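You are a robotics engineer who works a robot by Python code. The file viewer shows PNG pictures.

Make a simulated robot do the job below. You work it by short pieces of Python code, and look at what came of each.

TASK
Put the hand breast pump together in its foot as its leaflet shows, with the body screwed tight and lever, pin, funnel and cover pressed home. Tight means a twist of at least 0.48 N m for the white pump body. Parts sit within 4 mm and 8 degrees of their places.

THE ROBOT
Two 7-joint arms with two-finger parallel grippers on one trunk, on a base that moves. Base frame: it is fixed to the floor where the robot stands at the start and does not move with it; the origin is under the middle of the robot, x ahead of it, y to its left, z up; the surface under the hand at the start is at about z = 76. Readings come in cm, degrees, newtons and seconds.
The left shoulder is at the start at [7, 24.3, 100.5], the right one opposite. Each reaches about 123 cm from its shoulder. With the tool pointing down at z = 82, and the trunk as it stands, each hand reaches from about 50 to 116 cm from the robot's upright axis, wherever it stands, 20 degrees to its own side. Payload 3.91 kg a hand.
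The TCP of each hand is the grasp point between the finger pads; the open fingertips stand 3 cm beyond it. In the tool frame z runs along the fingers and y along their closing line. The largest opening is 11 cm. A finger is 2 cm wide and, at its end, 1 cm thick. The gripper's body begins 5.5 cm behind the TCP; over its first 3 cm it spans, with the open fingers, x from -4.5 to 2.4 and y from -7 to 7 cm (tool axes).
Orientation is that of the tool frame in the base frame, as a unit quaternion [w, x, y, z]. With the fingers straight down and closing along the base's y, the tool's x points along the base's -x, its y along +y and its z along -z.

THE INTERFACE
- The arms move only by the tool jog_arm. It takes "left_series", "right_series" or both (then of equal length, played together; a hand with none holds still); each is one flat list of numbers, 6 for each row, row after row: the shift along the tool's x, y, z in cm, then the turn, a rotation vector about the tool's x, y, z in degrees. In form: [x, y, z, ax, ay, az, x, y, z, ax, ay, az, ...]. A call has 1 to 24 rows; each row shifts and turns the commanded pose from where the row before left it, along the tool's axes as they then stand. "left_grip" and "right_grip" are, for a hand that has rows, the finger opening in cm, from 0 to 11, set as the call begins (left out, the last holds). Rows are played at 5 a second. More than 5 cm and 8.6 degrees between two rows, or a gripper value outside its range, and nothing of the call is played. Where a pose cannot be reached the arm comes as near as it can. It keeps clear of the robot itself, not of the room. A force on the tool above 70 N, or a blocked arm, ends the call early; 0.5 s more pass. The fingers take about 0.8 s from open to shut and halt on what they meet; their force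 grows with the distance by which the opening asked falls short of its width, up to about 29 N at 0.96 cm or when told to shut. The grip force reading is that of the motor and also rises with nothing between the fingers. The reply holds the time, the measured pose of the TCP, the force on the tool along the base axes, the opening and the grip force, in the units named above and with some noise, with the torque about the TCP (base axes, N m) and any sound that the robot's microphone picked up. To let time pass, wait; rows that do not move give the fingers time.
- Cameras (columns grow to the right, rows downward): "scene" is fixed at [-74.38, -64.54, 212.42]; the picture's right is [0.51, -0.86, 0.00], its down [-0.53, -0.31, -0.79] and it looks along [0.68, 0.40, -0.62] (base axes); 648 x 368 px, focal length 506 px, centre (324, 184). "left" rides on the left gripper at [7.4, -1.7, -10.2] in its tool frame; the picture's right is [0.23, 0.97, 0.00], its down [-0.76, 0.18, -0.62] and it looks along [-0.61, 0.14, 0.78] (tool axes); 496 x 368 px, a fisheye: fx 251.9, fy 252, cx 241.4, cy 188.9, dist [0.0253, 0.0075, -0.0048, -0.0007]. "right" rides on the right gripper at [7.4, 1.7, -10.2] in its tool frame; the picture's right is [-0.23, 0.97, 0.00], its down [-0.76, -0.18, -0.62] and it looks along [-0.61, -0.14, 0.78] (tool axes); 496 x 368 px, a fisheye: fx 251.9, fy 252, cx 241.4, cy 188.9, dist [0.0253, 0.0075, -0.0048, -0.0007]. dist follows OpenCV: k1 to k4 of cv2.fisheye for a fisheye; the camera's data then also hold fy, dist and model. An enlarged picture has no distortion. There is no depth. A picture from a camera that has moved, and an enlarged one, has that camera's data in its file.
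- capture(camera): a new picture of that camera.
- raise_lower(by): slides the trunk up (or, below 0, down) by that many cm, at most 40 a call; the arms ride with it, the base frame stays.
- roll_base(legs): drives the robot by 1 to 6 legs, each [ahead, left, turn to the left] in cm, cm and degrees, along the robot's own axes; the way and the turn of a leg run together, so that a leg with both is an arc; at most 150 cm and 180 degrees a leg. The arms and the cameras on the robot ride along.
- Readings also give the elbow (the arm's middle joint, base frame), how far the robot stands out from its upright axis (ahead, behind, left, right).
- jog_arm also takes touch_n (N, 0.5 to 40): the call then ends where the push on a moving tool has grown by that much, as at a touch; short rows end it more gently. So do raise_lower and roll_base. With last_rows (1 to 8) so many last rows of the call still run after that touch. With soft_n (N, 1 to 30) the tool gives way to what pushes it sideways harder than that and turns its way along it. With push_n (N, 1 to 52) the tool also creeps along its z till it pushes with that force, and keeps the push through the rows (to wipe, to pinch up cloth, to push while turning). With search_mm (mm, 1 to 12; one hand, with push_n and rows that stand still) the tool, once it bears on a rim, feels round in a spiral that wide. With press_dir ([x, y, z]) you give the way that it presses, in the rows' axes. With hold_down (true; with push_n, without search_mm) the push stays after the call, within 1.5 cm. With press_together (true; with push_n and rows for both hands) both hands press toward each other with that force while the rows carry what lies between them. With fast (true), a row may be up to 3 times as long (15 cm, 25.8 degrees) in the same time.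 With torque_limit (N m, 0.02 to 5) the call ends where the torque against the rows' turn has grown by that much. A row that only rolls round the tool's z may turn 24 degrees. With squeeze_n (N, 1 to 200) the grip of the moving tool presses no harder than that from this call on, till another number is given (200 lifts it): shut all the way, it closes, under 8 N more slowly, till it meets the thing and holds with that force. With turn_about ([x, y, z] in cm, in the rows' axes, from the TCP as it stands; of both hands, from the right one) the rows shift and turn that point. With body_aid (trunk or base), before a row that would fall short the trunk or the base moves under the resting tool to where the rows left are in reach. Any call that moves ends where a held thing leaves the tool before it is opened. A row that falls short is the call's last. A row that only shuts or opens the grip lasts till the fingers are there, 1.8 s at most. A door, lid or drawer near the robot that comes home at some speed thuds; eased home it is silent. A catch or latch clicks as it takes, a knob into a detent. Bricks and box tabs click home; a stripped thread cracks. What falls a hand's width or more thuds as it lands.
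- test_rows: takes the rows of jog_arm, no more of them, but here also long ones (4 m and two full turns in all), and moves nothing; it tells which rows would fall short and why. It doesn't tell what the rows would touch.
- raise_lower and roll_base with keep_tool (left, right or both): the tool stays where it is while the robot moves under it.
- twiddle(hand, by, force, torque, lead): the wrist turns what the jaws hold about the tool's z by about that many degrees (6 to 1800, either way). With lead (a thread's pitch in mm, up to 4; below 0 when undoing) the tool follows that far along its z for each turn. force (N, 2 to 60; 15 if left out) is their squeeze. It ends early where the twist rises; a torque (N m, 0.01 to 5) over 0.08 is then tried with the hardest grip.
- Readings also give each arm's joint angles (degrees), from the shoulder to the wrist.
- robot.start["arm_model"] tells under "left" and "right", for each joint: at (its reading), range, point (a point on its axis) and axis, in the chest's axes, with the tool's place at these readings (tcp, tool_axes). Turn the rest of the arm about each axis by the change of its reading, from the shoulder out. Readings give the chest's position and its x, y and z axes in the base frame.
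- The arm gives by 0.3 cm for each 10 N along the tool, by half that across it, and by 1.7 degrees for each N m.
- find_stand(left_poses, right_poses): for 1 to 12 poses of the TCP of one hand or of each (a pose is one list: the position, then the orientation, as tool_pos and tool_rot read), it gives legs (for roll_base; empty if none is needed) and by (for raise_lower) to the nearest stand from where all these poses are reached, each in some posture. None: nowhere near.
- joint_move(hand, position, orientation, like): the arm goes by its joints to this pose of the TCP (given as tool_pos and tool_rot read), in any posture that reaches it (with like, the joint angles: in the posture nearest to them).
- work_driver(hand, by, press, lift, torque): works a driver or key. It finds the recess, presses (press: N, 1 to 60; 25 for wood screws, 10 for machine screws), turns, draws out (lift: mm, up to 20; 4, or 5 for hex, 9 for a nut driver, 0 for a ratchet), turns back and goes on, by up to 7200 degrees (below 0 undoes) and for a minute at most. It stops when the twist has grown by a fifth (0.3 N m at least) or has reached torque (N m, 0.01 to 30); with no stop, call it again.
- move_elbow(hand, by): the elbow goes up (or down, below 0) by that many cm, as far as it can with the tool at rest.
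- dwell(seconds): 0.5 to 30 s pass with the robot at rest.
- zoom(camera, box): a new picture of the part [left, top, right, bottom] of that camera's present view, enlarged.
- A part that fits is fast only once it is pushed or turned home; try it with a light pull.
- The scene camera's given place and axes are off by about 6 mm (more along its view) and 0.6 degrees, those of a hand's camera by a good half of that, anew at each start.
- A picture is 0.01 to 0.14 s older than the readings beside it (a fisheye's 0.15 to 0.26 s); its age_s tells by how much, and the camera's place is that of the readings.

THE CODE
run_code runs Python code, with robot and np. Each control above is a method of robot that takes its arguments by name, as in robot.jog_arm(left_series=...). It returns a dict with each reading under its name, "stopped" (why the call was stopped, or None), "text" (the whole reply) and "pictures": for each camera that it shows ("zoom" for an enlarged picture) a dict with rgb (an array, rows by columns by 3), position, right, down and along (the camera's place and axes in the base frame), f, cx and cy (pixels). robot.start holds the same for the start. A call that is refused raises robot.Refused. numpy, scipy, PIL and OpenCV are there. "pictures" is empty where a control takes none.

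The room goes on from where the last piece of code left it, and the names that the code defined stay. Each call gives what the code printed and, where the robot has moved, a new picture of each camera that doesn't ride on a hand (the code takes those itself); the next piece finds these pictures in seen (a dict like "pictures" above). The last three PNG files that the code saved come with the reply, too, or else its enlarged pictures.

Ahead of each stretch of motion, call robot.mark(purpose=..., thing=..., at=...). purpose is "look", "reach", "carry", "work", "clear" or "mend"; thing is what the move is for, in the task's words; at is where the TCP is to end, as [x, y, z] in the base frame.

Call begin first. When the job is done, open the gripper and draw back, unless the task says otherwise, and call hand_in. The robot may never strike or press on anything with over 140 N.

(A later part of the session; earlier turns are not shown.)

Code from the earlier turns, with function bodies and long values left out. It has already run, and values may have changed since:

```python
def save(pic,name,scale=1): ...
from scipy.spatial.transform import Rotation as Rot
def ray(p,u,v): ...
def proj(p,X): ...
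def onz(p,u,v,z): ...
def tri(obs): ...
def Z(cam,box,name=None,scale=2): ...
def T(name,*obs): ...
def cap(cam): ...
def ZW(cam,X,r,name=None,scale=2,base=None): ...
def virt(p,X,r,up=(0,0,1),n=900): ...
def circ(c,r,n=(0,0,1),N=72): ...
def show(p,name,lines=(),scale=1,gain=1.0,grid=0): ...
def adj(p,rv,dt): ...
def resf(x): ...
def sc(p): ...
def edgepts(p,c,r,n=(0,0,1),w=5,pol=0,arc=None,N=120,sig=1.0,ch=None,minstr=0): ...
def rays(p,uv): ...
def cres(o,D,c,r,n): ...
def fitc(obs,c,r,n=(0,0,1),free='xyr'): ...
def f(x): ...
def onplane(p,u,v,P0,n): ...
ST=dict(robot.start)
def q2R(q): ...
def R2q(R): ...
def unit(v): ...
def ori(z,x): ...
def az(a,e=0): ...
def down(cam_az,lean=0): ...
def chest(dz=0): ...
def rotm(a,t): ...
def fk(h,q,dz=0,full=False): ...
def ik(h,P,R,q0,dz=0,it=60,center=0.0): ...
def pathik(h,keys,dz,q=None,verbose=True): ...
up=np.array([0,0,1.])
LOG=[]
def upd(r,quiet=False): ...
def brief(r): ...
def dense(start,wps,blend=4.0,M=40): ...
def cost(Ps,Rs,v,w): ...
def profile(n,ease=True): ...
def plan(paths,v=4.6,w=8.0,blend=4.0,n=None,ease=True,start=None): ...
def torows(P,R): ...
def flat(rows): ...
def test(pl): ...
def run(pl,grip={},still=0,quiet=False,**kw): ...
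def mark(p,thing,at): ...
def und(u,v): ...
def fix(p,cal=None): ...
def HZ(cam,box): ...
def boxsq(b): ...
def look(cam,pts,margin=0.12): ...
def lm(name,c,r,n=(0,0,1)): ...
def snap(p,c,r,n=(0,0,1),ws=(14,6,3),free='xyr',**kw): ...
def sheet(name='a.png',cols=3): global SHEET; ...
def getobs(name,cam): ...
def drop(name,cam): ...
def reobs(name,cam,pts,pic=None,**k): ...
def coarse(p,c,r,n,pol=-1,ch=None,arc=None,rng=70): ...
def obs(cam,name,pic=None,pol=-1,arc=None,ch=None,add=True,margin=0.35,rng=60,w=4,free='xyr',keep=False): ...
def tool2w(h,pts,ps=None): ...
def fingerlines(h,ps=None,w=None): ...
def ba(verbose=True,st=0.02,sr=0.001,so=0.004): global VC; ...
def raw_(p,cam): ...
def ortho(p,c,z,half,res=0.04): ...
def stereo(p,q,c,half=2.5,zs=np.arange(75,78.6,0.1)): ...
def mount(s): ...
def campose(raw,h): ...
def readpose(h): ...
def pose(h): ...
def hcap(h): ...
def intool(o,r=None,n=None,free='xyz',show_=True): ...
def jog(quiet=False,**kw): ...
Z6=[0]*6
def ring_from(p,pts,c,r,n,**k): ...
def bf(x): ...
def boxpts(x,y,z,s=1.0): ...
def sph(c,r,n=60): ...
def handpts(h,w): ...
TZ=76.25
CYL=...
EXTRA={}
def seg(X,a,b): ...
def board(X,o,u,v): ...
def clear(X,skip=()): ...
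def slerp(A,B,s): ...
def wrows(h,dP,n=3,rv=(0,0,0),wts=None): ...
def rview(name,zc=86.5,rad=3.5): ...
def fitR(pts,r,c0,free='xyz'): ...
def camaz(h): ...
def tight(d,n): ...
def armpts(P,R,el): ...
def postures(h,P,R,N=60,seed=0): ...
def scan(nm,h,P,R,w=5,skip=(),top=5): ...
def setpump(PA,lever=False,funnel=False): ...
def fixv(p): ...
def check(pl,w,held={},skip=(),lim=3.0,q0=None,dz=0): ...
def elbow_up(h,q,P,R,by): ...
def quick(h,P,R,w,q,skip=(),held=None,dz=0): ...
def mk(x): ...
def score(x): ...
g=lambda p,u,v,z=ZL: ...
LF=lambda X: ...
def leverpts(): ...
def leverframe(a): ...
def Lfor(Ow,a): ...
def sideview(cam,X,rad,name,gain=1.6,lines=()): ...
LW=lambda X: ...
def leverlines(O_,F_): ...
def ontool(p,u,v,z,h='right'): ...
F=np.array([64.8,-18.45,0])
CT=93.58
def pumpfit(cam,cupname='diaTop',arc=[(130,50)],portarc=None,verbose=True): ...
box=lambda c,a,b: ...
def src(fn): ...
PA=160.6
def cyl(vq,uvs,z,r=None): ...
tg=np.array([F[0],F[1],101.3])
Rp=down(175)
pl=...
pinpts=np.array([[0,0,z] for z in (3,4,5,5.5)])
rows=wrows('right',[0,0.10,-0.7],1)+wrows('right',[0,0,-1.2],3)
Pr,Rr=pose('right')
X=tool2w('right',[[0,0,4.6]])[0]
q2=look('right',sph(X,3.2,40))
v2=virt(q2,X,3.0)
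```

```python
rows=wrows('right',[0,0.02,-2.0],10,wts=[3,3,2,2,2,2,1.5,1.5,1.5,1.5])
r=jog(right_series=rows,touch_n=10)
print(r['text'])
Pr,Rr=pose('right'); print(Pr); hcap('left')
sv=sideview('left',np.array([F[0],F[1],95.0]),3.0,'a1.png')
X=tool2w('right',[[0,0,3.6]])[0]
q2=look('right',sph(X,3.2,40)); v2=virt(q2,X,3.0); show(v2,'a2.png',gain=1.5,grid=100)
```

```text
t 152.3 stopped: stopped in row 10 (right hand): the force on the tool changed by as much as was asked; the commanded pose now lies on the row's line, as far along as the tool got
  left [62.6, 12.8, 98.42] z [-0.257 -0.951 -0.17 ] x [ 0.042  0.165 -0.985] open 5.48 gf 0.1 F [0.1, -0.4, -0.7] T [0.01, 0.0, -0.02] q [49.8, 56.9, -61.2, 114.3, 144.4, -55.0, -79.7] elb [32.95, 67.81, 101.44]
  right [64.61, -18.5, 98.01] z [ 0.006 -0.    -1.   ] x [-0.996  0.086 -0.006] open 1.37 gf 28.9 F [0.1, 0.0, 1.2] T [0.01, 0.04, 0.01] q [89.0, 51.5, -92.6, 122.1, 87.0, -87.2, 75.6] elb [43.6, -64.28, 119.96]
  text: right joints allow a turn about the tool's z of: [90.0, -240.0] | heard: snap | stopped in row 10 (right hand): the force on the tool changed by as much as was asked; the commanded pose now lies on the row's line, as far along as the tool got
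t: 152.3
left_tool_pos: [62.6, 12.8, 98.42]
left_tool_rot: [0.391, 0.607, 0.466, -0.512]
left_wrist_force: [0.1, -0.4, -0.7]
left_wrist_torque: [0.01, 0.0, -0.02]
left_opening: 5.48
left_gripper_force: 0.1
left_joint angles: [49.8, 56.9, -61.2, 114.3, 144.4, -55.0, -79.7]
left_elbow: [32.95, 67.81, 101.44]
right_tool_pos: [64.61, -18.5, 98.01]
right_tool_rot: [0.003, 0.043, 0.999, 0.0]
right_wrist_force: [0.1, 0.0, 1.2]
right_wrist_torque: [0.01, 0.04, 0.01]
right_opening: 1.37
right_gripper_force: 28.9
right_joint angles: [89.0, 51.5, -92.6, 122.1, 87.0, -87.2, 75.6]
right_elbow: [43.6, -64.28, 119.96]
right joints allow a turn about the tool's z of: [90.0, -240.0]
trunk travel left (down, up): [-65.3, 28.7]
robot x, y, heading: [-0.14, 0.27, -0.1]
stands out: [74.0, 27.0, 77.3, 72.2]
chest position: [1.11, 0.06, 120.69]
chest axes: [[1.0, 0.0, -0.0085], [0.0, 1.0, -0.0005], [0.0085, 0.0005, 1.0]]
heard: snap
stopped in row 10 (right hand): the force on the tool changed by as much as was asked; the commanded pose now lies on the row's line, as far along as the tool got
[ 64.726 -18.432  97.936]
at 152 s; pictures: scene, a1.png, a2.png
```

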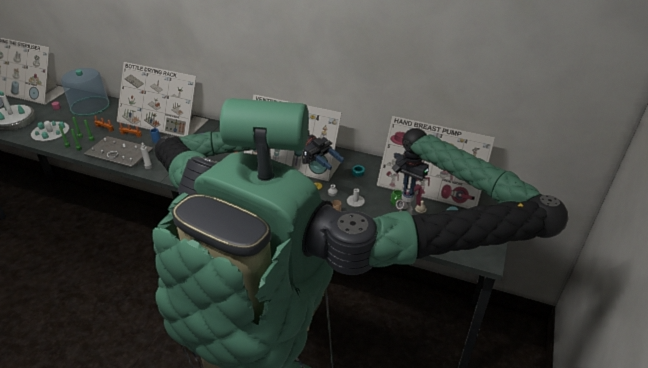

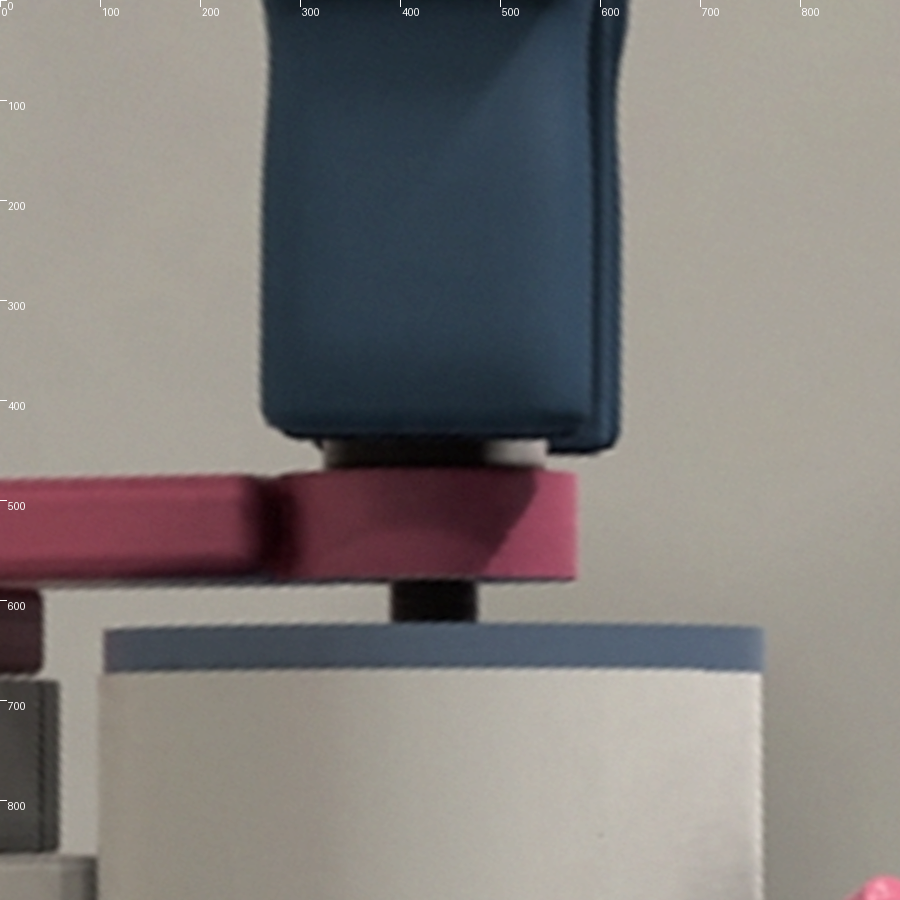

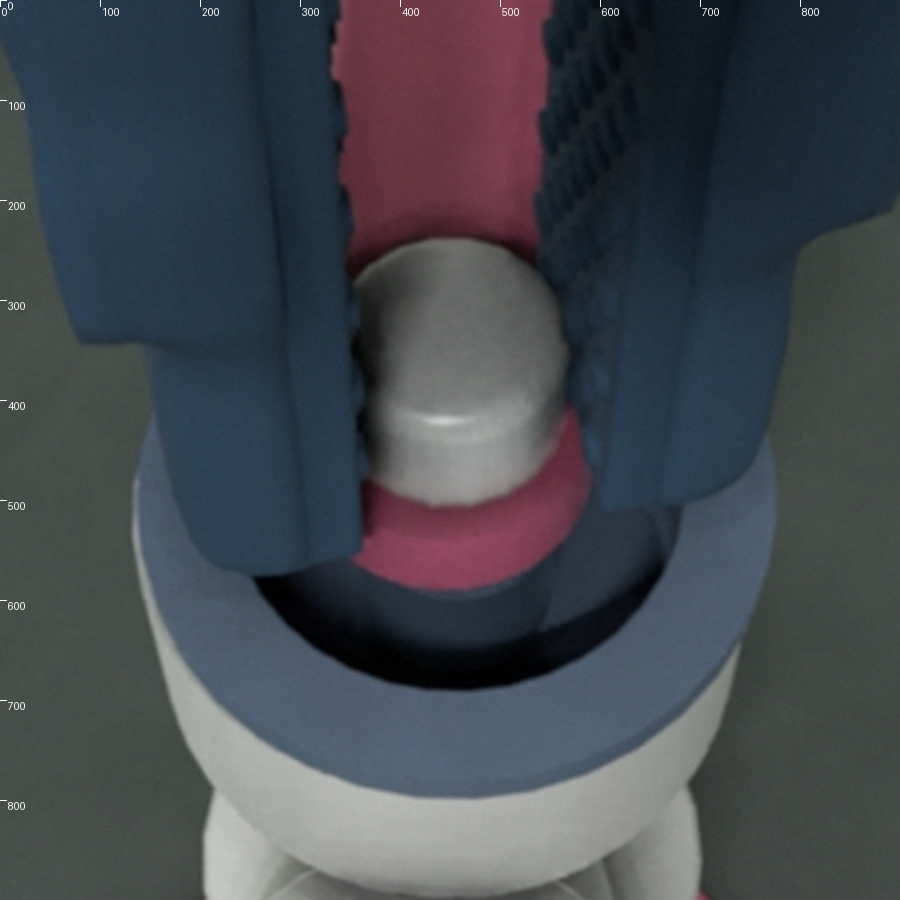

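```python
c0,e0,n0,pm=setpump(PA,lever=True)
EXTRA['pinhead']=(c0+[0,0,CT+1.3],c0+[0,0,CT+1.6],0.8)
FUN=np.array([64.9,38.1,TZ])
Pr,Rr=pose('right'); Pl,Rl=pose('left')
AH=115
Rf=down(AH+5)
RLh=ori(-az(AH),-up); RRh=ori(az(AH),up)
PRh=np.array([59.5,22,101.]); PLh=PRh+az(AH)*9.35
PLw=np.array([48,43,102.])
pl1=plan({'right':[(Pr+[0,0,3.5],Rr,2),(np.array([64.8,-8,102.]),slerp(Rr,Rf,0.15),6),(np.array([64.9,32,95.]),Rf,6),(FUN+[0,0,11.5],Rf)],
          'left':[(np.array([56,33,101.]),slerp(Rl,RLh,0.5),8),(PLw,RLh)]})
Q1=check(pl1,{'right':4.2,'left':8.8}); test(pl1)
def funpts(rimz,sgn):
    out=[]
    for hgt,r in [(0,3.56),(0.45,3.45),(1.6,2.4),(2.85,1.3),(4.2,1.64),(6.1,1.3)]:
        out.append(circ([0,0,rimz+sgn*hgt],r,N=16))
    return np.vstack(out)
Pg=FUN+[0,0,7.55]
pl2=plan({'right':[(Pg+[0,0,4],Rf,3),(np.array([62,31,97.]),slerp(Rf,RRh,0.45),6),(PRh,RRh)],'left':[(PLh+az(AH)*4.0,RLh)]},start={'right':(Pg,Rf),'left':(PLw,RLh)})
Q2=check(pl2,{'right':2.6,'left':8.8},held={'right':funpts(7.55,-1)},skip=('funnel',),q0=Q1)
Rc=down(PA,20); Pc=c0+[0,0,CT-1.0]-Rc[:,2]*1.5
RLi=ori(-n0,-up); PLi=pm+n0*(4.4+1.8)
pl3=plan({'right':[(PRh-az(AH)*5,RRh,3),(np.array([66,-6,104.]),slerp(RRh,Rc,0.6),8),(Pc-Rc[:,2]*9,Rc,3),(Pc-Rc[:,2]*4,Rc)],
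          'left':[(PLh+[2,-5,0],RLh,3),(np.array([58,10,102.]),slerp(RLh,RLi,0.3),10),(PLi+n0*7+az(70)*6,slerp(RLh,RLi,0.9))]},start={'right':(PRh,RRh),'left':(PLh,RLh)})
Q3=check(pl3,{'right':6.2,'left':7.1},held={'left':funpts(1.8,1)},skip=('funnel',),q0=Q2)
pl4=plan({'right':[(Pc,Rc)],'left':[(PLi+n0*5,RLi,2),(PLi,RLi)]},start={h:(pl3[h][0][-1],pl3[h][1][-1]) for h in pl3})
Q4=check(pl4,{'right':4.4,'left':7.1},held={'left':funpts(1.8,1)},skip=('funnel',),q0=Q3)
```

```text
right end q [ 83. -10. -98.  78.  85. -82. 149.] elbow [ 60. -11. 114.] min elbow z 114 worst err 0.00 margin(joint,row) (13, 2, 15)
left end q [ 121.  114. -136.  129.  164.  -44.  -97.] elbow [ -8.  75. 108.] min elbow z 100 worst err 26.93 margin(joint,row) (0, 5, 8)
   ('right', 'finger', 'lever1') (0.8, 0)
   ('right', 'finger', 'body') (1.1, 0)
   ('right', 'finger', 'pinhead') (1.3, 0)
   ('right', 'finger', 'funnel') (2.2, 15)
   ('right', 'finger', 'socket') (2.5, 0)
   hand-hand min 3.2 at row 11 of 15
rows 15 test: every row is in reach
right end q [ 45.  17. -57. 105. 121. -52. 119.] elbow [ 46. -37.  84.] min elbow z 84 worst err 0.00 margin(joint,row) (13, 2, 0)
left end q [ 139.  104. -147.  131.  164.  -30. -105.] elbow [  3.  77. 110.] min elbow z 106 worst err 17.56 margin(joint,row) (0, 3, 7)
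   ('right', 'arm', 'port') (-1.0, 13)
   ('right', 'held', 'table') (0.0, 0)
   ('right', 'arm', 'body') (0.0, 12)
   ('right', 'arm', 'pinhead') (0.2, 11)
   ('right', 'arm', 'lever1') (0.5, 11)
   ('right', 'arm', 'bottle') (2.8, 14)
   ('right', 'arm', 'clear') (3.7, 10)
   ('right', 'arm', 'socket') (4.1, 10)
   ('right', 'arm', 'lever2') (5.9, 11)
   hand-hand min 1.8 at row 11 of 14
right end q [  69.   48.  -68.  111.   99. -103.   83.] elbow [ 45. -62. 107.] min elbow z 84 worst err 0.00 margin(joint,row) (8, 6, 12)
left end q [  92.   24. -110.  144.  164.   89.  -75.] elbow [ 59.  43. 120.] min elbow z 108 worst err 56.03 margin(joint,row) (0, 3, 0)
   ('right', 'arm', 'port') (-1.5, 2)
   ('right', 'arm', 'body') (0.0, 1)
   ('right', 'arm', 'lever1') (-0.0, 3)
   ('right', 'arm', 'pinhead') (0.4, 3)
   ('right', 'finger', 'body') (1.3, 14)
   ('right', 'arm', 'socket') (2.1, 3)
   ('right', 'finger', 'lever1') (2.1, 14)
   ('right', 'finger', 'pinhead') (2.3, 14)
   ('right', 'arm', 'bottle') (2.7, 1)
   ('right', 'finger', 'socket') (2.9, 14)
   ('right', 'arm', 'lever2') (3.4, 3)
   ('right', 'arm', 'clear') (3.5, 3)
   hand-hand min 1.5 at row 3 of 14
right end q [ 69.  48. -73. 112.  97. -99.  83.] elbow [ 44. -62. 107.] min elbow z 107 worst err 0.00 margin(joint,row) (12, 6, 0)
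left end q [  21.    2.  -54.  131.  164.   96. -147.] elbow [29. 23. 70.] min elbow z 70 worst err 29.61 margin(joint,row) (0, 4, 0)
   ('left', 'held', 'port') (-0.6, 3)
   ('right', 'finger', 'body') (0.0, 1)
   ('left', 'held', 'body') (0.0, 3)
   ('right', 'finger', 'port') (1.1, 3)
   ('right', 'finger', 'lever1') (1.2, 0)
   ('right', 'finger', 'pinhead') (1.4, 0)
   ('right', 'finger', 'socket') (2.1, 3)
   ('right', 'body', 'lever1') (2.1, 3)
   ('right', 'body', 'lever2') (2.1, 3)
   ('left', 'arm', 'table') (2.6, 1)
   ('left', 'held', 'bottle') (2.6, 3)
   ('left', 'held', 'lever1') (3.0, 3)
   ('left', 'arm', 'blue') (3.3, 1)
   hand-hand min 1.7 at row 3 of 3
at 152 s; pictures: scene
```

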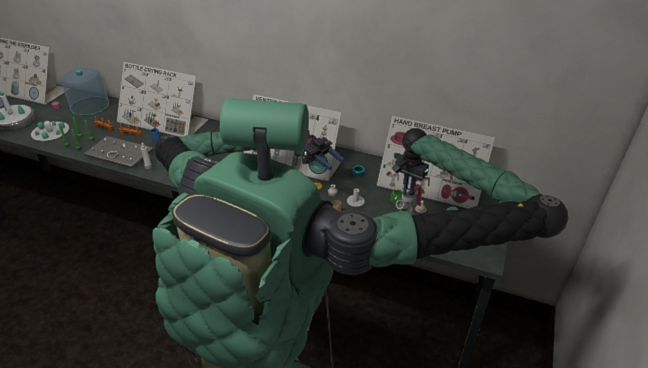

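```python
import time
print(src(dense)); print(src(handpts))
def seqsim(h,start,q,segs):
    out=[]; cur=start
    for wps,w,held,skip in segs:
        pl=plan({h:wps},start={h:cur}); P,R=pl[h]
        mm,cm,ca,err,q=quick(h,P,R,w,q,skip=skip,held=held)
        out.append((mm,cm,ca,err,len(P)-1,q.copy())); cur=(P[-1],R[-1])
        if err>0.5: break
    return out
def rollz(R,a): return R@Rot.from_euler('z',a,degrees=True).as_matrix()
qr0=np.array(ST['right_joint angles']); ql0=np.array(ST['left_joint angles'])
def rsegs(C,AH,EH,ca,rr):
    m=az(AH,EH); Rf=down(ca); RRh=rollz(ori(m,up),rr); PRh=C-m*7.55; Pg=FUN+[0,0,7.55]
    return [([(Pr+[0,0,3.5],Rr,2),(np.array([64.8,-8,102.]),slerp(Rr,Rf,0.15),6),(np.array([64.9,32,95.]),Rf,6),(Pg,Rf)],4.2,None,('funnel','lever1','body','pinhead','socket')),
      ([(Pg+[0,0,6],Rf,4),(PRh,RRh)],2.6,funpts(7.55,-1),('funnel','table')),
      ([(PRh-m*5,RRh,3),(Pc-Rc[:,2]*12,Rc,4),(Pc-Rc[:,2]*5,Rc)],6.2,None,('funnel',))]
def lsegs(C,AH,EH,lr,back=14):
    m=az(AH,EH); RLh=rollz(ori(-m,-up),lr); PLh=C+m*1.8
    return [([(PLh+m*back,RLh)],8.8,None,()),([(PLh,RLh)],8.8,None,()),
      ([(np.array([57,10,104.]),slerp(RLh,RLi,0.5),10),(PLi+n0*7,RLi,3),(PLi+n0*3,RLi)],7.1,funpts(1.8,1),('funnel','port'))]
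t=time.time()
for C in ([54,28,112],[54,28,118],[58,24,116]):
  for AH,EH in ((100,0),(100,20),(120,0),(120,20)):
    C=np.array(C,float)
    o=seqsim('right',(Pr,Rr),qr0,rsegs(C,AH,EH,135,0)); ol=seqsim('left',(Pl,Rl),ql0,lsegs(C,AH,EH,0))
    print(C,AH,EH,'R',[tuple(np.round(x[:4],0).astype(int).tolist()) for x in o],'L',[tuple(np.round(x[:4],0).astype(int).tolist()) for x in ol],np.round(ol[-1][5]))
print(time.time()-t)
```

```text
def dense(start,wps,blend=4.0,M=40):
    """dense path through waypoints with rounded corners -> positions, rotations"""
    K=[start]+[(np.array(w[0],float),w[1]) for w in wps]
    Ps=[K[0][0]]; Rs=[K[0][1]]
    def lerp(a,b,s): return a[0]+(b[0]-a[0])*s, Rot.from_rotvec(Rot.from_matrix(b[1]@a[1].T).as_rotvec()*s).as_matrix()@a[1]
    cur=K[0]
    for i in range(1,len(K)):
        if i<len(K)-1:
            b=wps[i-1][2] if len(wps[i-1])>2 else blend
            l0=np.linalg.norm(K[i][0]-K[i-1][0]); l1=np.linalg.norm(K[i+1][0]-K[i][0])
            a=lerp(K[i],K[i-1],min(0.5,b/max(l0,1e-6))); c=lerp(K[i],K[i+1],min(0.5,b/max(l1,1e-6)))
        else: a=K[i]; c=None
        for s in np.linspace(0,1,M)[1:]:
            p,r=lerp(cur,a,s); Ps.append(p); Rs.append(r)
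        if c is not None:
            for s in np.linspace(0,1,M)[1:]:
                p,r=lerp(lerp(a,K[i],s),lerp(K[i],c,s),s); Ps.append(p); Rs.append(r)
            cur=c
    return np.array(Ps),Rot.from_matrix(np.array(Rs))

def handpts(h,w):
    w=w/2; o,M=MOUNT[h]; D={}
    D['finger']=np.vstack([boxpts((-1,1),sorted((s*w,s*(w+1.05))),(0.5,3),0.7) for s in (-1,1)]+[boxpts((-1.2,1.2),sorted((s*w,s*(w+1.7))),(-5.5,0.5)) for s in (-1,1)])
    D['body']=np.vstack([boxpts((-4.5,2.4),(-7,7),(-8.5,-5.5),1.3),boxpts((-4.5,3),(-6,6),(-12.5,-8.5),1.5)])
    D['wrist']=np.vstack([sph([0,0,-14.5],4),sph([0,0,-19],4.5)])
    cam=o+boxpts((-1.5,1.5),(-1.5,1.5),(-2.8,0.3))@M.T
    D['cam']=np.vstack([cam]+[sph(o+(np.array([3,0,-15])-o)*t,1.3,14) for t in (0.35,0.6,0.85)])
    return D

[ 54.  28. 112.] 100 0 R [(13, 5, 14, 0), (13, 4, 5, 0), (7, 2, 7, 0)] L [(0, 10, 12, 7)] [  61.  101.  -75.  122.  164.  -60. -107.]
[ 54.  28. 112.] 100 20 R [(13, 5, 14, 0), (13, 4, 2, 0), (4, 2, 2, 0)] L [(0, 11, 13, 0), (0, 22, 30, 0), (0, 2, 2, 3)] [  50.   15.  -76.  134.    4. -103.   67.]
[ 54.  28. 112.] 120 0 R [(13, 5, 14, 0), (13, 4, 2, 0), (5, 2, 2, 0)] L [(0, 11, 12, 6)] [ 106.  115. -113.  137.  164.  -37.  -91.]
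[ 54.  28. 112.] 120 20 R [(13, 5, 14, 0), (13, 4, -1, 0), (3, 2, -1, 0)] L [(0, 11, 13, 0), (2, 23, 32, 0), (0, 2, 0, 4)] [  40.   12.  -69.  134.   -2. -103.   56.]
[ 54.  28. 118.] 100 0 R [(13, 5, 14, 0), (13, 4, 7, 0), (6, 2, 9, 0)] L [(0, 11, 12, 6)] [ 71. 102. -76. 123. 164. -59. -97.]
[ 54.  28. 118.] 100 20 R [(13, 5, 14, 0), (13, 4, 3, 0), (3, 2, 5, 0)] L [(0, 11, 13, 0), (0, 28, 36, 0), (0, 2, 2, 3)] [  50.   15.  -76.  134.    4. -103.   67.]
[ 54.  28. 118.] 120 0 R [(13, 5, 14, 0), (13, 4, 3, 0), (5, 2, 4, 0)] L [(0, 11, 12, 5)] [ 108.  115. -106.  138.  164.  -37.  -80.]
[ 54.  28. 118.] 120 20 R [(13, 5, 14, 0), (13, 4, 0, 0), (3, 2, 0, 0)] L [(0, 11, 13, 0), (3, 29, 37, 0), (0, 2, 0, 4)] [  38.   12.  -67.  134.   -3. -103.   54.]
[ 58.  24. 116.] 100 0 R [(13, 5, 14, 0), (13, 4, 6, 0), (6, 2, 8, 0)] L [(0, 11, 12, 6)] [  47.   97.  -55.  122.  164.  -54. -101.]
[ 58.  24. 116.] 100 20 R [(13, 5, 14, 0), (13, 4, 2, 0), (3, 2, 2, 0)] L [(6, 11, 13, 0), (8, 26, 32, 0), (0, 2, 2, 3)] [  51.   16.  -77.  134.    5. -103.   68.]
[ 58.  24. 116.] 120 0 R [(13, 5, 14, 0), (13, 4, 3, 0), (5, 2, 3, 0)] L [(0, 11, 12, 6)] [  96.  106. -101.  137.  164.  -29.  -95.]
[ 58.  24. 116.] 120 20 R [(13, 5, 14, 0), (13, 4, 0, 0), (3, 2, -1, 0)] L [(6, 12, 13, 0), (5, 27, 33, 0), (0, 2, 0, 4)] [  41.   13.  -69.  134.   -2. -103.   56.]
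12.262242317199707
at 152 s; pictures: none, as the robot has not moved
```

```python
print([ (l['t'],l.get('stopped')) for l in LOG if l.get('stopped')][-8:])
scan('ins','left',PLi+n0*3,RLi,7.1,skip=('funnel','port'))
scan('hold','right',Pc,Rc,4.4,skip=('body',))
for ca in (120,150,180): scan('pick %d'%ca,'right',FUN+[0,0,7.55],down(ca),4.2,skip=('funnel',))
for C,AH,EH in (([64,20,113],135,10),([66,14,113],140,15),([62,28,113],130,15)):
    C=np.array(C,float); m=az(AH,EH)
    scan('HO %s'%C,'right',C-m*7.55,ori(m,up),2.6); scan('HO','left',C+m*1.8,ori(-m,-up),7.1)
```

```text
12   93 -106   84] elb [ 43. -61. 102.] margin 9 lever1 11.3
   q [ 72  49 -77 112  99 -97  83] elb [ 44. -63. 109.] margin 18 lever1 12.1
   q [ 84  50 -92 112 -76  88 -99] elb [ 45. -63. 116.] margin 27 lever1 12.8
   q [ 86  50 -94 112 105 -87  81] elb [ 45. -63. 117.] margin 28 lever1 12.9
   q [  89   50  -98  112  -74   85 -100] elb [ 46. -63. 119.] margin 30 lever1 13.1
   q [  96   49 -107  112  -71   80 -101] elb [ 46. -62. 123.] margin 32 lever1 13.5
   q [ 108   45 -122  112  116  -72   75] elb [ 47. -60. 131.] margin 25 lever1 14.2
== pick 120 right
   q [  55  -13  -69   76 -132  106  -44] elb [51. -9. 91.] margin 9 port 5.9
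   q [  57  -12  -71   76   51 -104  138] elb [52. -9. 93.] margin 11 port 4.7
   q [  58  -12  -72   76 -128  104  -41] elb [52. -9. 93.] margin 11 port 4.4
   q [  63  -11  -79   76 -120   98  -38] elb [ 55. -11.  97.] margin 12 port 3.5
   q [  69  -10  -86   76 -112   93  -35] elb [ 57. -11. 102.] margin 13 body 4.7
   q [ 71 -10 -88  76  70 -91 146] elb [ 58. -11. 103.] margin 13 body 5.3
   q [  72  -10  -89   76 -108   90  -34] elb [ 58. -11. 104.] margin 13 pinhead 5.9
   q [  85  -11 -104   76  -92   76  -32] elb [ 60. -10. 115.] margin 12 pinhead 14.5
   q [  88  -12 -108   76  -87   73  -32] elb [ 60.  -9. 117.] margin 11 midleaf 16.6
   q [  95  -15 -116   76  103  -65  147] elb [ 59.  -7. 123.] margin 8 midleaf 16.9
   q [  97  -16 -118   76  -75   63  -33] elb [ 59.  -7. 124.] margin 7 midleaf 17.0
== pick 150 right
   q [  55  -13  -69   76 -131  106  -73] elb [51. -9. 92.] margin 9 port 5.5
   q [  56  -13  -70   76   49 -105  107] elb [51. -9. 92.] margin 10 port 5.4
   q [  56  -13  -70   76 -131  105  -73] elb [51. -9. 92.] margin 10 port 5.2
   q [  59  -12  -74   76   54 -102  110] elb [ 53. -10.  94.] margin 11 port 4.1
   q [  60  -12  -74   76 -125  102  -70] elb [ 53. -10.  95.] margin 11 port 4.0
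   q [  60  -12  -75   76   56 -101  110] elb [ 54. -10.  95.] margin 11 port 4.0
   q [  63  -11  -78   76 -120   99  -68] elb [ 55. -11.  97.] margin 12 port 3.5
   q [ 63 -11 -78  76  60 -99 112] elb [ 55. -11.  97.] margin 12 port 3.5
   q [  67  -10  -82   76 -115   95  -66] elb [ 56. -11. 100.] margin 13 port 3.8
   q [  71  -10  -88   76 -109   91  -64] elb [ 58. -11. 103.] margin 13 body 5.3
   q [ 73 -10 -90  76  73 -89 116] elb [ 58. -11. 105.] margin 13 pinhead 6.2
   q [  77  -10  -95   76 -102   85  -63] elb [ 59. -11. 108.] margin 13 pinhead 8.3
   q [  82  -11 -101   76  -95   79  -62] elb [ 60. -11. 112.] margin 12 pinhead 12.2
   q [  87  -12 -106   76  -89   74  -62] elb [ 60. -10. 116.] margin 11 pinhead 16.1
   q [  92  -13 -112   76   98  -69  118] elb [ 60.  -8. 121.] margin 10 midleaf 16.7
   q [  98  -16 -120   76  -73   62  -64] elb [ 58.  -6. 126.] margin 7 midleaf 17.0
== pick 180 right
   q [  57  -12  -71   76 -128  104 -102] elb [52. -9. 93.] margin 11 port 4.6
   q [  60  -11  -75   76 -124  101 -100] elb [ 54. -10.  95.] margin 12 port 4.0
   q [  60  -11  -75   76   56 -101   81] elb [ 54. -10.  95.] margin 12 port 4.0
   q [  61  -11  -76   76 -122  100  -99] elb [ 54. -10.  96.] margin 12 port 4.1
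   q [ 66 -10 -82  76  64 -96  83] elb [ 56. -11.  99.] margin 13 port 3.6
   q [  72  -10  -89   76 -108   90  -94] elb [ 58. -11. 104.] margin 13 pinhead 5.8
   q [ 72 -10 -89  76  72 -90  86] elb [ 58. -11. 104.] margin 13 pinhead 5.9
   q [  73  -10  -90   76 -107   89  -94] elb [ 58. -11. 105.] margin 13 pinhead 6.0
   q [ 76 -10 -93  76  76 -86  87] elb [ 59. -11. 107.] margin 13 pinhead 7.4
   q [ 79 -10 -97  76 -99  83 -92] elb [ 59. -11. 110.] margin 13 pinhead 9.9
   q [  88  -12 -108   76  -87   73  -92] elb [ 60.  -9. 118.] margin 11 midleaf 16.6
   q [  89  -12 -108   76   93  -72   88] elb [ 60.  -9. 118.] margin 11 midleaf 16.6
   q [  90  -13 -110   76  -85   71  -92] elb [ 60.  -9. 119.] margin 10 midleaf 16.6
   q [  99  -17 -120   76  -72   61  -94] elb [ 58.  -6. 126.] margin 6 midleaf 17.1
== HO [ 64.  20. 113.] right
   q [ 38 -11 -16  88 -65 103 -47] elb [ 43. -13.  81.] margin 12 port 3.0
   q [ 47   7 -39  88 136 -85 120] elb [ 49. -29.  86.] margin 28 port -0.4
   q [ 48   8 -40  88 -42  84 -61] elb [ 50. -30.  87.] margin 31 port -1.0
   q [ 54  14 -50  88 -33  78 -68] elb [ 52. -34.  91.] margin 37 body 0.0
   q [ 58  17 -57  88 153 -76 107] elb [ 54. -37.  94.] margin 11 lever1 0.9
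   q [ 60  18 -60  88 156 -75 105] elb [ 54. -38.  96.] margin 8 lever1 1.1
   q [ 61  18 -62  88 -23  74 -76] elb [ 55. -38.  97.] margin 41 lever1 1.4
   q [ 69  21 -72  88 -13  72 -84] elb [ 56. -41. 102.] margin 43 lever1 4.3
   q [ 77  23 -84  88  -2  71 -93] elb [ 58. -42. 109.] margin 44 lever1 7.8
   q [  88   23 -100   88   13   72 -105] elb [ 59. -42. 118.] margin 43 lever1 11.7
   q [  98   20 -114   88 -155  -75   65] elb [ 59. -40. 125.] margin 9 lever1 15.3
   q [ 104   16 -124   88 -146  -79   58] elb [ 59. -37. 131.] margin 18 pumpleaf 17.0
   q [ 109   13 -132   88   42   83 -127] elb [ 59. -33. 135.] margin 15 pumpleaf 17.2
== HO left
== HO [ 66.  14. 113.] right
   q [ 39 -11 -11  84 -58 109 -45] elb [ 44. -13.  81.] margin 6 port 0.9
   q [ 45   6 -32  84 140 -94 122] elb [ 48. -28.  84.] margin 21 port -0.9
   q [ 47   8 -35  84 -37  92 -60] elb [ 49. -30.  85.] margin 23 port -1.6
   q [ 54  15 -49  84 -26  87 -69] elb [ 52. -36.  91.] margin 28 socket -0.5
   q [ 59  19 -58  84 -18  84 -76] elb [ 53. -39.  95.] margin 31 lever1 -0.2
   q [ 69  23 -74  84  -5  82 -87] elb [ 56. -43. 103.] margin 33 lever1 4.2
   q [ 77  25 -86  84   4  82 -95] elb [ 57. -44. 109.] margin 33 lever1 7.0
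   q [  94   22 -112   84 -156  -86   68] elb [ 59. -42. 123.] margin 8 lever1 12.8
   q [ 104   17 -127   84 -144  -91   59] elb [ 59. -37. 130.] margin 20 pumpleaf 14.0
   q [ 107   14 -134   84   40   94 -125] elb [ 59. -35. 133.] margin 13 pumpleaf 14.1
== HO left
== HO [ 62.  28. 113.] right
   q [ 34 -16 -19  89 -70  94 -50] elb [40. -8. 79.] margin 7 table 3.5
   q [ 40  -4 -32  89 -57  82 -57] elb [ 45. -18.  81.] margin 19 port 1.9
   q [ 45   2 -41  89 133 -75 118] elb [ 48. -24.  84.] margin 25 port -0.9
   q [ 50   8 -50  89 -38  69 -68] elb [ 51. -29.  87.] margin 31 port -0.8
   q [ 51   9 -52  89 -35  68 -70] elb [ 51. -30.  88.] margin 32 port -0.1
   q [ 54  11 -56  89 150 -66 106] elb [ 53. -32.  91.] margin 14 lever1 -0.5
   q [ 57  12 -60  89 -26  64 -76] elb [ 54. -33.  92.] margin 35 body 0.0
   q [ 59  14 -63  89 157 -63 101] elb [ 54. -34.  94.] margin 7 lever1 -0.5
   q [ 60  14 -65  89 -21  63 -81] elb [ 55. -34.  95.] margin 37 lever1 -0.2
   q [ 69  17 -77  89  -6  61 -91] elb [ 57. -37. 102.] margin 40 lever1 2.5
   q [  78   18  -89   89    8   61 -102] elb [ 59. -38. 109.] margin 41 lever1 6.8
   q [  86   18 -100   89   19   63 -111] elb [ 60. -37. 116.] margin 41 lever1 10.3
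   q [  89   17 -103   89 -157  -64   66] elb [ 60. -37. 118.] margin 7 lever1 11.6
   q [  96   15 -113   89 -146  -67   58] elb [ 61. -35. 124.] margin 18 pinhead 15.0
   q [ 103   11 -123   89 -136  -73   52] elb [ 60. -32. 130.] margin 24 pinhead 18.0
   q [ 111    5 -136   89   56   81 -136] elb [ 59. -26. 137.] margin 11 pumpleaf 18.6
== HO left
   q [  23    8   24  137 -110  101  161] elb [32. 34. 72.] margin 7 table 5.1
   q [ 20  14  21 137  73 -94 -17] elb [29. 39. 73.] margin 7 table 6.3
   q [  18   21   18  137 -105   87  165] elb [27. 45. 74.] margin 7 table 7.8
   q [ 17  23  17 137  76 -85 -14] elb [26. 46. 74.] margin 7 table 8.3
   q [ 10  49   8 137  83 -57  -9] elb [18. 66. 86.] margin 7 table 17.3
   q [  8  59   5 137  85 -46  -7] elb [15. 71. 94.] margin 7 table 22.4
   q [  7  72   0 137  88 -33  -6] elb [ 14.  76. 104.] margin 7 blue 27.4
   q [ 11  82 -10 137  91 -21  -6] elb [ 13.  78. 113.] margin 7 blue 29.0
   q [ 35  87 -36 137  94 -16  -6] elb [ 13.  78. 118.] margin 7 blue 29.5
   q [-17  97  11 137 -76   6 166] elb [ 14.  78. 126.] margin 6 blue 30.3
   q [-13 101   5 137 -43   2 134] elb [ 14.  77. 130.] margin 7 blue 30.7
at 152 s; pictures: none, as the robot has not moved
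```

```python
def scan2(nm,h,P,R,neg=True):
    o=[x for x in postures(h,np.array(P,float),R,N=70) if x[2]>3 and (x[0][5]<0)==neg]; o.sort(key=lambda x:x[1][2]); last=None; print('==',nm,h)
    for x in o:
        key=round(x[1][2]/7)
        if key!=last: print('   q',np.round(x[0]).astype(int),'elb',np.round(x[1]),'margin %.0f'%x[2],x[3],'%.1f'%x[4])
        last=key
scan2('ins','left',PLi+n0*3,RLi); scan2('ins7','left',PLi+n0*7,RLi)
for C,AH,EH in (([56,30,114],100,5),([60,34,114],110,5)):
    C=np.array(C,float); m=az(AH,EH)
    scan2('HO %s'%C,'right',C-m*7.55,ori(m,up)); scan2('HO','left',C+m*1.8,ori(-m,-up))
```

```text
== ins left
   q [ 11  -6 -48 134 -21 -95  19] elb [21. 16. 68.] margin 10 table 17.4
   q [  30    8  -61  134   -8 -102   44] elb [37. 28. 74.] margin 10 table 3.2
   q [  43   13  -71  134    0 -103   59] elb [45. 33. 82.] margin 10 table 0.0
   q [  62   17  -86  134   11 -101   79] elb [55. 37. 96.] margin 10 blue 6.6
   q [ 76  17 -97 134  18 -98  93] elb [ 59.  37. 107.] margin 10 blue 17.5
   q [ 78  17 -99 134  19 -97  96] elb [ 60.  36. 109.] margin 10 blue 19.6
   q [  99   10 -115  134   27  -88  117] elb [ 61.  31. 127.] margin 10 port 23.6
   q [ 115    1 -126  134   32  -78  134] elb [ 58.  22. 141.] margin 10 port 24.4
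== ins7 left
   q [  9  -8 -49 138 -24 -99  16] elb [19. 14. 68.] margin 6 table 20.0
   q [  31    7  -62  138   -9 -107   44] elb [37. 28. 75.] margin 6 table 3.0
   q [  42   12  -70  138   -1 -108   58] elb [45. 32. 81.] margin 6 table 0.0
   q [  64   17  -86  138   13 -106   82] elb [56. 36. 97.] margin 6 blue 8.6
   q [  70   17  -90  138   16 -104   88] elb [ 58.  36. 102.] margin 6 blue 12.6
   q [  79   16  -97  138   21 -101   97] elb [ 60.  36. 109.] margin 6 blue 20.3
   q [ 102   10 -114  138   30  -90  119] elb [ 61.  30. 130.] margin 6 port 27.3
   q [ 118    1 -125  138   34  -80  136] elb [ 57.  22. 144.] margin 6 port 28.2
== HO [ 56.  30. 114.] right
   q [ 22 -16 -23 117  76 -79 144] elb [31. -8. 74.] margin 7 table 9.0
   q [ 59  23 -66 117 114 -23 138] elb [ 52. -42.  95.] margin 27 pinhead 5.4
   q [ 68  26 -76 117 136 -15 120] elb [ 55. -45. 102.] margin 27 pinhead 8.0
   q [  83   27  -92  117 -153  -12   55] elb [ 57. -46. 114.] margin 11 pinhead 12.5
   q [  88   27  -97  117 -135  -15   40] elb [ 57. -46. 118.] margin 27 pinhead 14.0
   q [  97   25 -108  117 -114  -23   22] elb [ 58. -44. 126.] margin 27 pinhead 16.8
   q [ 103   23 -114  117 -107  -28   18] elb [ 58. -43. 130.] margin 27 pinhead 18.3
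   q [ 113   18 -125  117  -97  -39   13] elb [ 57. -38. 138.] margin 22 pinhead 20.9
== HO left
   q [  22   12   28  129  106 -103  -25] elb [30. 38. 73.] margin 12 table 4.6
   q [ 17  23  23 129 111 -92 -29] elb [25. 47. 74.] margin 15 table 7.5
   q [  2  60  10 129 135 -56 -53] elb [13. 72. 94.] margin 15 blue 23.0
   q [  0  67   8 129 142 -51 -59] elb [ 12.  74. 100.] margin 15 blue 24.7
   q [ -2  71   7 129 146 -49 -64] elb [ 11.  76. 103.] margin 15 blue 25.4
   q [ -15  126  -12  129 -136  -55 -140] elb [ 20.  69. 149.] margin 15 blue 29.8
== HO [ 60.  34. 114.] right
   q [ 29 -18 -22 103  85 -84 137] elb [36. -6. 78.] margin 5 table 6.2
   q [ 55  13 -58 103 124 -41 125] elb [ 53. -33.  91.] margin 36 lever1 0.7
   q [ 61  16 -66 103 135 -36 117] elb [ 55. -36.  96.] margin 29 body 2.4
   q [  90   20  -99  103 -156  -30   63] elb [ 60. -39. 119.] margin 8 pinhead 14.4
   q [  97   19 -107  103 -141  -33   51] elb [ 60. -38. 125.] margin 23 pinhead 17.1
   q [ 102   17 -114  103 -131  -38   44] elb [ 60. -37. 130.] margin 33 pinhead 19.3
   q [ 114   10 -128  103 -113  -50   33] elb [ 58. -31. 140.] margin 19 pinhead 23.7
== HO left
   q [  23   14   30  126   99 -101  -27] elb [31. 39. 73.] margin 14 table 4.3
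   q [ 17  23  26 126 104 -89 -30] elb [26. 47. 74.] margin 18 table 7.1
   q [  0  61  13 126 130 -51 -50] elb [12. 72. 94.] margin 18 table 23.5
   q [ -3  67  12 126 137 -46 -56] elb [10. 74. 99.] margin 18 blue 25.0
   q [ -6  72  12 126 143 -43 -62] elb [ 10.  76. 104.] margin 18 blue 25.8
   q [-17  81  16 126 159 -38 -76] elb [  9.  78. 112.] margin 5 blue 26.7
   q [  -8  113  -12  126 -144  -43 -130] elb [ 14.  74. 140.] margin 18 blue 29.2
at 152 s; pictures: none, as the robot has not moved
```

```python
def seq2(h,start,q,segs):
    out=[]; cur=start; dz0=0
    for wps,w,held,skip,dz in segs:
        cur=(cur[0]+[0,0,dz-dz0],cur[1]); dz0=dz
        pl=plan({h:wps},start={h:cur}); P,R=pl[h]
        mm,cm,ca,err,q=quick(h,P,R,w,q,skip=skip,held=held,dz=dz)
        out.append((mm,cm,ca,err,len(P)-1,q.copy())); cur=(P[-1],R[-1])
        if err>0.5: break
    return out
DZ=20
def rsegs(C,AH,EH,ca,rr):
    m=az(AH,EH); Rf=down(ca); RRh=rollz(ori(m,up),rr); PRh=C-m*7.55; Pg=FUN+[0,0,7.55]
    return [([(Pr+[0,0,3.5],Rr,2),(np.array([64.8,-8,102.]),slerp(Rr,Rf,0.15),6),(np.array([64.9,32,95.]),Rf,6),(Pg,Rf)],4.2,None,('funnel','lever1','body','pinhead','socket'),0),
      ([(PRh,RRh)],2.6,funpts(7.55,-1),('funnel','table'),DZ),
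      ([(PRh-m*5,RRh,3),(Pc-Rc[:,2]*12,Rc,4),(Pc-Rc[:,2]*5,Rc)],6.2,None,('funnel',),DZ)]
def lsegs(C,AH,EH,lr,PLw,RLw):
    m=az(AH,EH); RLh=rollz(ori(-m,-up),lr); PLh=C+m*1.8
    return [([(PLw,RLw)],8.8,None,(),0),([(PLh+m*4,RLh,2),(PLh,RLh)],8.8,None,(),DZ),
      ([(np.array([55,8,106.]),slerp(RLh,RLi,0.5),10),(PLi+n0*7,RLi,3),(PLi+n0*3,RLi)],7.1,funpts(1.8,1),('funnel','port'),DZ)]
f=lambda o:[tuple(np.round(x[:4],0).astype(int).tolist()) for x in o]
PLw=np.array([47,40,100.]); RLw=ori(az(280,-20),-up)
for C in ([54,26,114],[54,26,120]):
  for AH,EH in ((95,0),(95,15),(110,15),(100,25)):
    C=np.array(C,float)
    o=seq2('right',(Pr,Rr),qr0,rsegs(C,AH,EH,135,0)); ol=seq2('left',(Pl,Rl),ql0,lsegs(C,AH,EH,0,PLw,RLw))
    print(C,AH,EH,'R',f(o),np.round(o[1][5]),'\n      L',f(ol),[np.round(x[5]) for x in ol[1:]])
```

```text
[ 54.  26. 114.] 95 0 R [(13, 5, 14, 0), (15, 14, 15, 0), (20, 2, 15, 0)] [ 39.  28. -64. 118. 103. -26. 128.] 
      L [(0, 8, 12, 1)] []
[ 54.  26. 114.] 95 15 R [(13, 5, 14, 0), (15, 14, 12, 0), (17, 2, 9, 0)] [ 24.  20. -52. 113. 121. -33. 102.] 
      L [(0, 8, 12, 1)] []
[ 54.  26. 114.] 110 15 R [(13, 5, 14, 0), (15, 14, 9, 0), (17, 2, 7, 0)] [ 29.  18. -53. 105. 131. -50. 100.] 
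      L [(0, 8, 12, 1)] []
[ 54.  26. 114.] 100 25 R [(13, 5, 14, 0), (15, 14, 10, 0), (15, 2, 6, 0)] [ 19.  14. -47. 107. 132. -45.  91.] 
      L [(0, 8, 12, 1)] []
[ 54.  26. 120.] 95 0 R [(13, 5, 14, 0), (15, 14, 17, 0), (20, 2, 17, 0)] [ 44.  28. -64. 121.  98. -26. 140.] 
      L [(0, 8, 12, 1)] []
[ 54.  26. 120.] 95 15 R [(13, 5, 14, 0), (15, 14, 14, 0), (17, 2, 13, 0)] [ 28.  21. -53. 117. 117. -30. 112.] 
      L [(0, 8, 12, 1)] []
[ 54.  26. 120.] 110 15 R [(13, 5, 14, 0), (15, 14, 11, 0), (16, 2, 10, 0)] [ 32.  18. -52. 109. 129. -47. 107.] 
      L [(0, 8, 12, 1)] []
[ 54.  26. 120.] 100 25 R [(13, 5, 14, 0), (15, 14, 12, 0), (15, 2, 9, 0)] [ 22.  14. -47. 111. 129. -41.  98.] 
      L [(0, 8, 12, 1)] []
at 152 s; pictures: none, as the robot has not moved
```

```python
for PLw,aw,ew in (([47,40,100.],280,-35),([48,42,100.],290,-40),([46,36,100.],280,-40)):
  PLw=np.array(PLw); RLw=ori(az(aw,ew),-up)
  for C,AH,EH in (([54,26,118],100,20),([56,24,118],110,25),([54,26,122],100,25)):
    C=np.array(C,float)
    ol=seq2('left',(Pl,Rl),ql0,lsegs(C,AH,EH,0,PLw,RLw))
    print(PLw,aw,ew,C,AH,EH,f(ol),'\n      ',[np.round(x[5]).astype(int).tolist() for x in ol], np.round(fk('left',ol[-1][5],DZ,True)[2][3]))
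```

```text
[ 47.  40. 100.] 280 -35 [ 54.  26. 118.] 100 20 [(11, 10, 12, 0), (12, 28, 37, 0), (5, 2, 18, 0)] 
       [[43, 103, -62, 133, 145, -44, -83], [45, 86, -63, 131, 147, -33, -81], [19, 16, -67, 123, -18, -79, 52]] [26. 36. 91.]
[ 47.  40. 100.] 280 -35 [ 56.  24. 118.] 110 25 [(11, 10, 12, 0), (9, 30, 39, 0), (4, 2, 18, 0)] 
       [[43, 103, -62, 133, 145, -44, -83], [43, 84, -59, 135, 120, -25, -50], [18, 16, -66, 123, -19, -79, 51]] [25. 36. 91.]
[ 47.  40. 100.] 280 -35 [ 54.  26. 122.] 100 25 [(11, 10, 12, 0), (11, 33, 42, 0), (5, 2, 18, 0)] 
       [[43, 103, -62, 133, 145, -44, -83], [46, 86, -57, 133, 137, -37, -66], [18, 16, -66, 123, -19, -79, 51]] [25. 36. 91.]
[ 48.  42. 100.] 290 -40 [ 54.  26. 118.] 100 20 [(10, 10, 12, 0), (11, 28, 37, 0), (5, 2, 17, 0)] 
       [[45, 105, -63, 134, 136, -38, -69], [49, 86, -68, 131, 147, -33, -81], [21, 17, -68, 123, -18, -80, 54]] [27. 37. 92.]
[ 48.  42. 100.] 290 -40 [ 56.  24. 118.] 110 25 [(10, 10, 12, 0), (9, 30, 39, 0), (4, 2, 17, 0)] 
       [[45, 105, -63, 134, 136, -38, -69], [46, 84, -62, 135, 121, -25, -51], [20, 17, -68, 123, -18, -80, 53]] [26. 36. 92.]
[ 48.  42. 100.] 290 -40 [ 54.  26. 122.] 100 25 [(10, 10, 12, 0), (10, 33, 42, 0), (5, 2, 17, 0)] 
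       [[45, 105, -63, 134, 136, -38, -69], [49, 87, -61, 133, 137, -37, -66], [20, 17, -68, 123, -18, -80, 53]] [27. 36. 92.]
[ 46.  36. 100.] 280 -40 [ 54.  26. 118.] 100 20 [(6, 10, 12, 0), (8, 28, 37, 0), (5, 2, 17, 0)] 
       [[47, 101, -63, 138, 131, -43, -67], [49, 86, -68, 131, 147, -33, -81], [21, 17, -68, 123, -18, -80, 54]] [27. 37. 92.]
[ 46.  36. 100.] 280 -40 [ 56.  24. 118.] 110 25 [(6, 10, 12, 0), (7, 30, 39, 0), (4, 2, 17, 0)] 
       [[47, 101, -63, 138, 131, -43, -67], [48, 84, -64, 135, 121, -24, -51], [21, 17, -69, 123, -18, -80, 54]] [27. 37. 92.]
[ 46.  36. 100.] 280 -40 [ 54.  26. 122.] 100 25 [(6, 10, 12, 0), (9, 33, 42, 0), (5, 2, 17, 0)] 
       [[47, 101, -63, 138, 131, -43, -67], [50, 87, -62, 133, 137, -37, -66], [21, 17, -69, 123, -18, -80, 54]] [27. 37. 92.]
at 152 s; pictures: none, as the robot has not moved
```

```python
AH,EH=105,20; C=np.array([59,26,119.]); m=az(AH,EH)
RRh=ori(m,up); PRh=C-m*7.55; RLh=ori(-m,-up); PLh=C+m*1.8
Rf=down(130); Pg=FUN+[0,0,7.55]
PLw=np.array([45.5,44,103.]); RLw=ori(az(283,-35),-up)
pl1=plan({'right':[(Pr+[0,0,3.5],Rr,2),(np.array([65.5,-8,102.]),slerp(Rr,Rf,0.15),6),(np.array([66,30,96.]),Rf,6),(FUN+[0,0,11.3],Rf)],
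          'left':[(np.array([50,30,103.]),slerp(Rl,RLw,0.7),8),(PLw,RLw)]})
Q1=check(pl1,{'right':4.2,'left':5.5},lim=2.5); test(pl1)
pl1b=plan({'right':[(Pg,Rf)],'left':[(PLw+[0,0,0.01],RLw)]},start={'right':(FUN+[0,0,11.3],Rf),'left':(PLw,RLw)})
Q1=check(pl1b,{'right':4.2,'left':5.5},q0=Q1,skip=('funnel',))
pl2=plan({'right':[(PRh,RRh)],'left':[(PLh+m*10+[-3,0,0],slerp(RLw,RLh,0.7),4),(PLh+m*4.5,RLh)]},start={'right':(Pg+[0,0,DZ],Rf),'left':(PLw+[0,0,DZ],RLw)})
Q2=check(pl2,{'right':2.6,'left':8.8},held={'right':funpts(7.55,-1)},skip=('funnel',),q0=Q1,dz=DZ)
pl3=plan({'right':[(PRh-m*5,RRh,3),(np.array([68,-12,112.]),slerp(RRh,Rc,0.7),8),(Pc-Rc[:,2]*10,Rc,3),(Pc-Rc[:,2]*5,Rc)],
          'left':[(np.array([62,12,116.]),slerp(RLh,RLi,0.25),10),(PLi+n0*6+az(70)*8+[0,0,3],slerp(RLh,RLi,0.85))]},start={'right':(PRh,RRh),'left':(PLh,RLh)})
Q3=check(pl3,{'right':6.2,'left':7.1},held={'left':funpts(1.8,1)},skip=('funnel',),q0=Q2,dz=DZ,lim=2.5)
```

```text
right end q [ 84. -10. -98.  78.  85. -82. 139.] elbow [ 60. -11. 114.] min elbow z 114 worst err 0.00 margin(joint,row) (13, 2, 16)
left end q [ 47. 109. -64. 132. 150. -47. -86.] elbow [ -2.  76. 131.] min elbow z 100 worst err 0.00 margin(joint,row) (10, 4, 10)
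   ('right', 'finger', 'lever1') (0.8, 0)
   ('right', 'finger', 'body') (1.1, 0)
   ('right', 'finger', 'pinhead') (1.3, 0)
   ('right', 'finger', 'funnel') (2.0, 16)
   ('right', 'finger', 'socket') (2.5, 0)
   hand-hand min 6.6 at row 12 of 16
rows 16 test: every row is in reach
right end q [ 81. -10. -99.  76.  83. -80. 138.] elbow [ 60. -11. 111.] min elbow z 111 worst err 0.00 margin(joint,row) (13, 2, 0)
left end q [ 49. 109. -66. 132. 149. -47. -85.] elbow [ -2.  77. 131.] min elbow z 131 worst err 0.00 margin(joint,row) (12, 4, 0)
   hand-hand min 9.6 at row 0 of 1
right end q [ 28.  14. -47. 104. 130. -48. 101.] elbow [ 35. -35.  95.] min elbow z 95 worst err 0.00 margin(joint,row) (13, 2, 0)
left end q [ 54.  87. -70. 128. 150. -34. -80.] elbow [ 13.  78. 138.] min elbow z 138 worst err 0.00 margin(joint,row) (12, 4, 0)
   hand-hand min 3.3 at row 14 of 16
right end q [ 54.  45. -69. 105.  84. -96.  75.] elbow [ 41. -60. 117.] min elbow z 94 worst err 0.00 margin(joint,row) (15, 6, 13)
left end q [ 30.  31. -72. 132.  -7. -73.  57.] elbow [33. 49. 99.] min elbow z 99 worst err 0.00 margin(joint,row) (8, 4, 9)
   ('right', 'finger', 'body') (2.2, 16)
   ('right', 'finger', 'lever1') (2.2, 16)
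   ('right', 'finger', 'pinhead') (2.5, 16)
   hand-hand min 1.2 at row 4 of 16
at 152 s; pictures: scene
```

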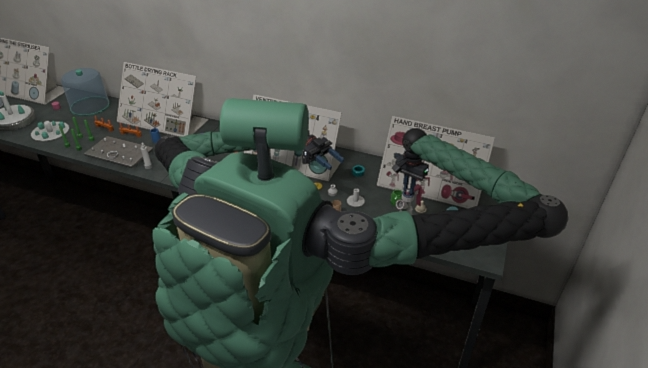

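```python
PLw=np.array([45.5,44,101.]); RLw=ori(az(283,-38),-up)
pl1=plan({'right':[(Pr+[0,0,3.5],Rr,2),(np.array([65.5,-8,102.]),slerp(Rr,Rf,0.15),6),(np.array([66,30,96.]),Rf,6),(FUN+[0,0,11.3],Rf)],
          'left':[(np.array([50.5,31,101.]),slerp(Rl,RLw,0.7),8),(PLw,RLw)]},v=4.4)
Q1=check(pl1,{'right':4.2,'left':5.5},lim=2.0); r=test(pl1)
assert 'every row is in reach' in r['text']
mark('clear','pin',Pr+[0,0,3.5])
jog(right_series=[Z6],right_grip=4.2,quiet=True)
mark('reach','funnel',FUN+[0,0,11.3])
run(pl1)
p=hcap('right'); show(p,'a1.png',scale=2,gain=1.4)
X=FUN+[0,0,2.5]
q2=look('right',sph(X,5,40)); v2=virt(q2,X,4.8); show(v2,'a2.png',[circ(FUN+[0,0,6.1],1.3),circ(FUN,3.56),circ(FUN+[0,0,4.4],1.64)],gain=1.4,grid=100)
show(hcap('left'),'a3.png',scale=2,gain=1.4)
```

```text
right end q [ 84. -10. -98.  78.  85. -82. 139.] elbow [ 60. -11. 114.] min elbow z 114 worst err 0.00 margin(joint,row) (13, 2, 16)
left end q [ 45. 108. -64. 132. 145. -45. -83.] elbow [ -1.  77. 131.] min elbow z 100 worst err 0.00 margin(joint,row) (11, 4, 10)
   ('right', 'finger', 'lever1') (0.8, 0)
   ('right', 'finger', 'body') (1.1, 0)
   ('right', 'finger', 'pinhead') (1.3, 0)
   hand-hand min 5.8 at row 12 of 16
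rows 16 test: every row is in reach
t 157.2 stopped: None
  left [45.49, 44.18, 101.12] z [ 0.173 -0.767 -0.618] x [-0.138  0.603 -0.786] open 5.48 gf 0.0 F [0.2, 0.1, -0.3] T [-0.03, 0.04, -0.02] q [48.1, 107.5, -65.9, 132.7, 142.7, -45.8, -80.9] elb [-1.64, 76.88, 130.54]
  right [64.93, 38.18, 87.44] z [ 0.005 -0.004 -1.   ] x [-0.639  0.77  -0.006] open 4.13 gf 0.1 F [0.2, 0.2, 0.2] T [-0.02, -0.02, -0.01] q [82.1, -9.3, -96.3, 78.5, 82.7, -83.4, 139.0] elb [59.2, -11.86, 112.97]
  text: left joints allow a turn about the tool's z of: [100.0, -270.0] | right joints allow a turn about the tool's z of: [30.0, -310.0]
at 157 s; pictures: scene, a1.png, a2.png, a3.png
```

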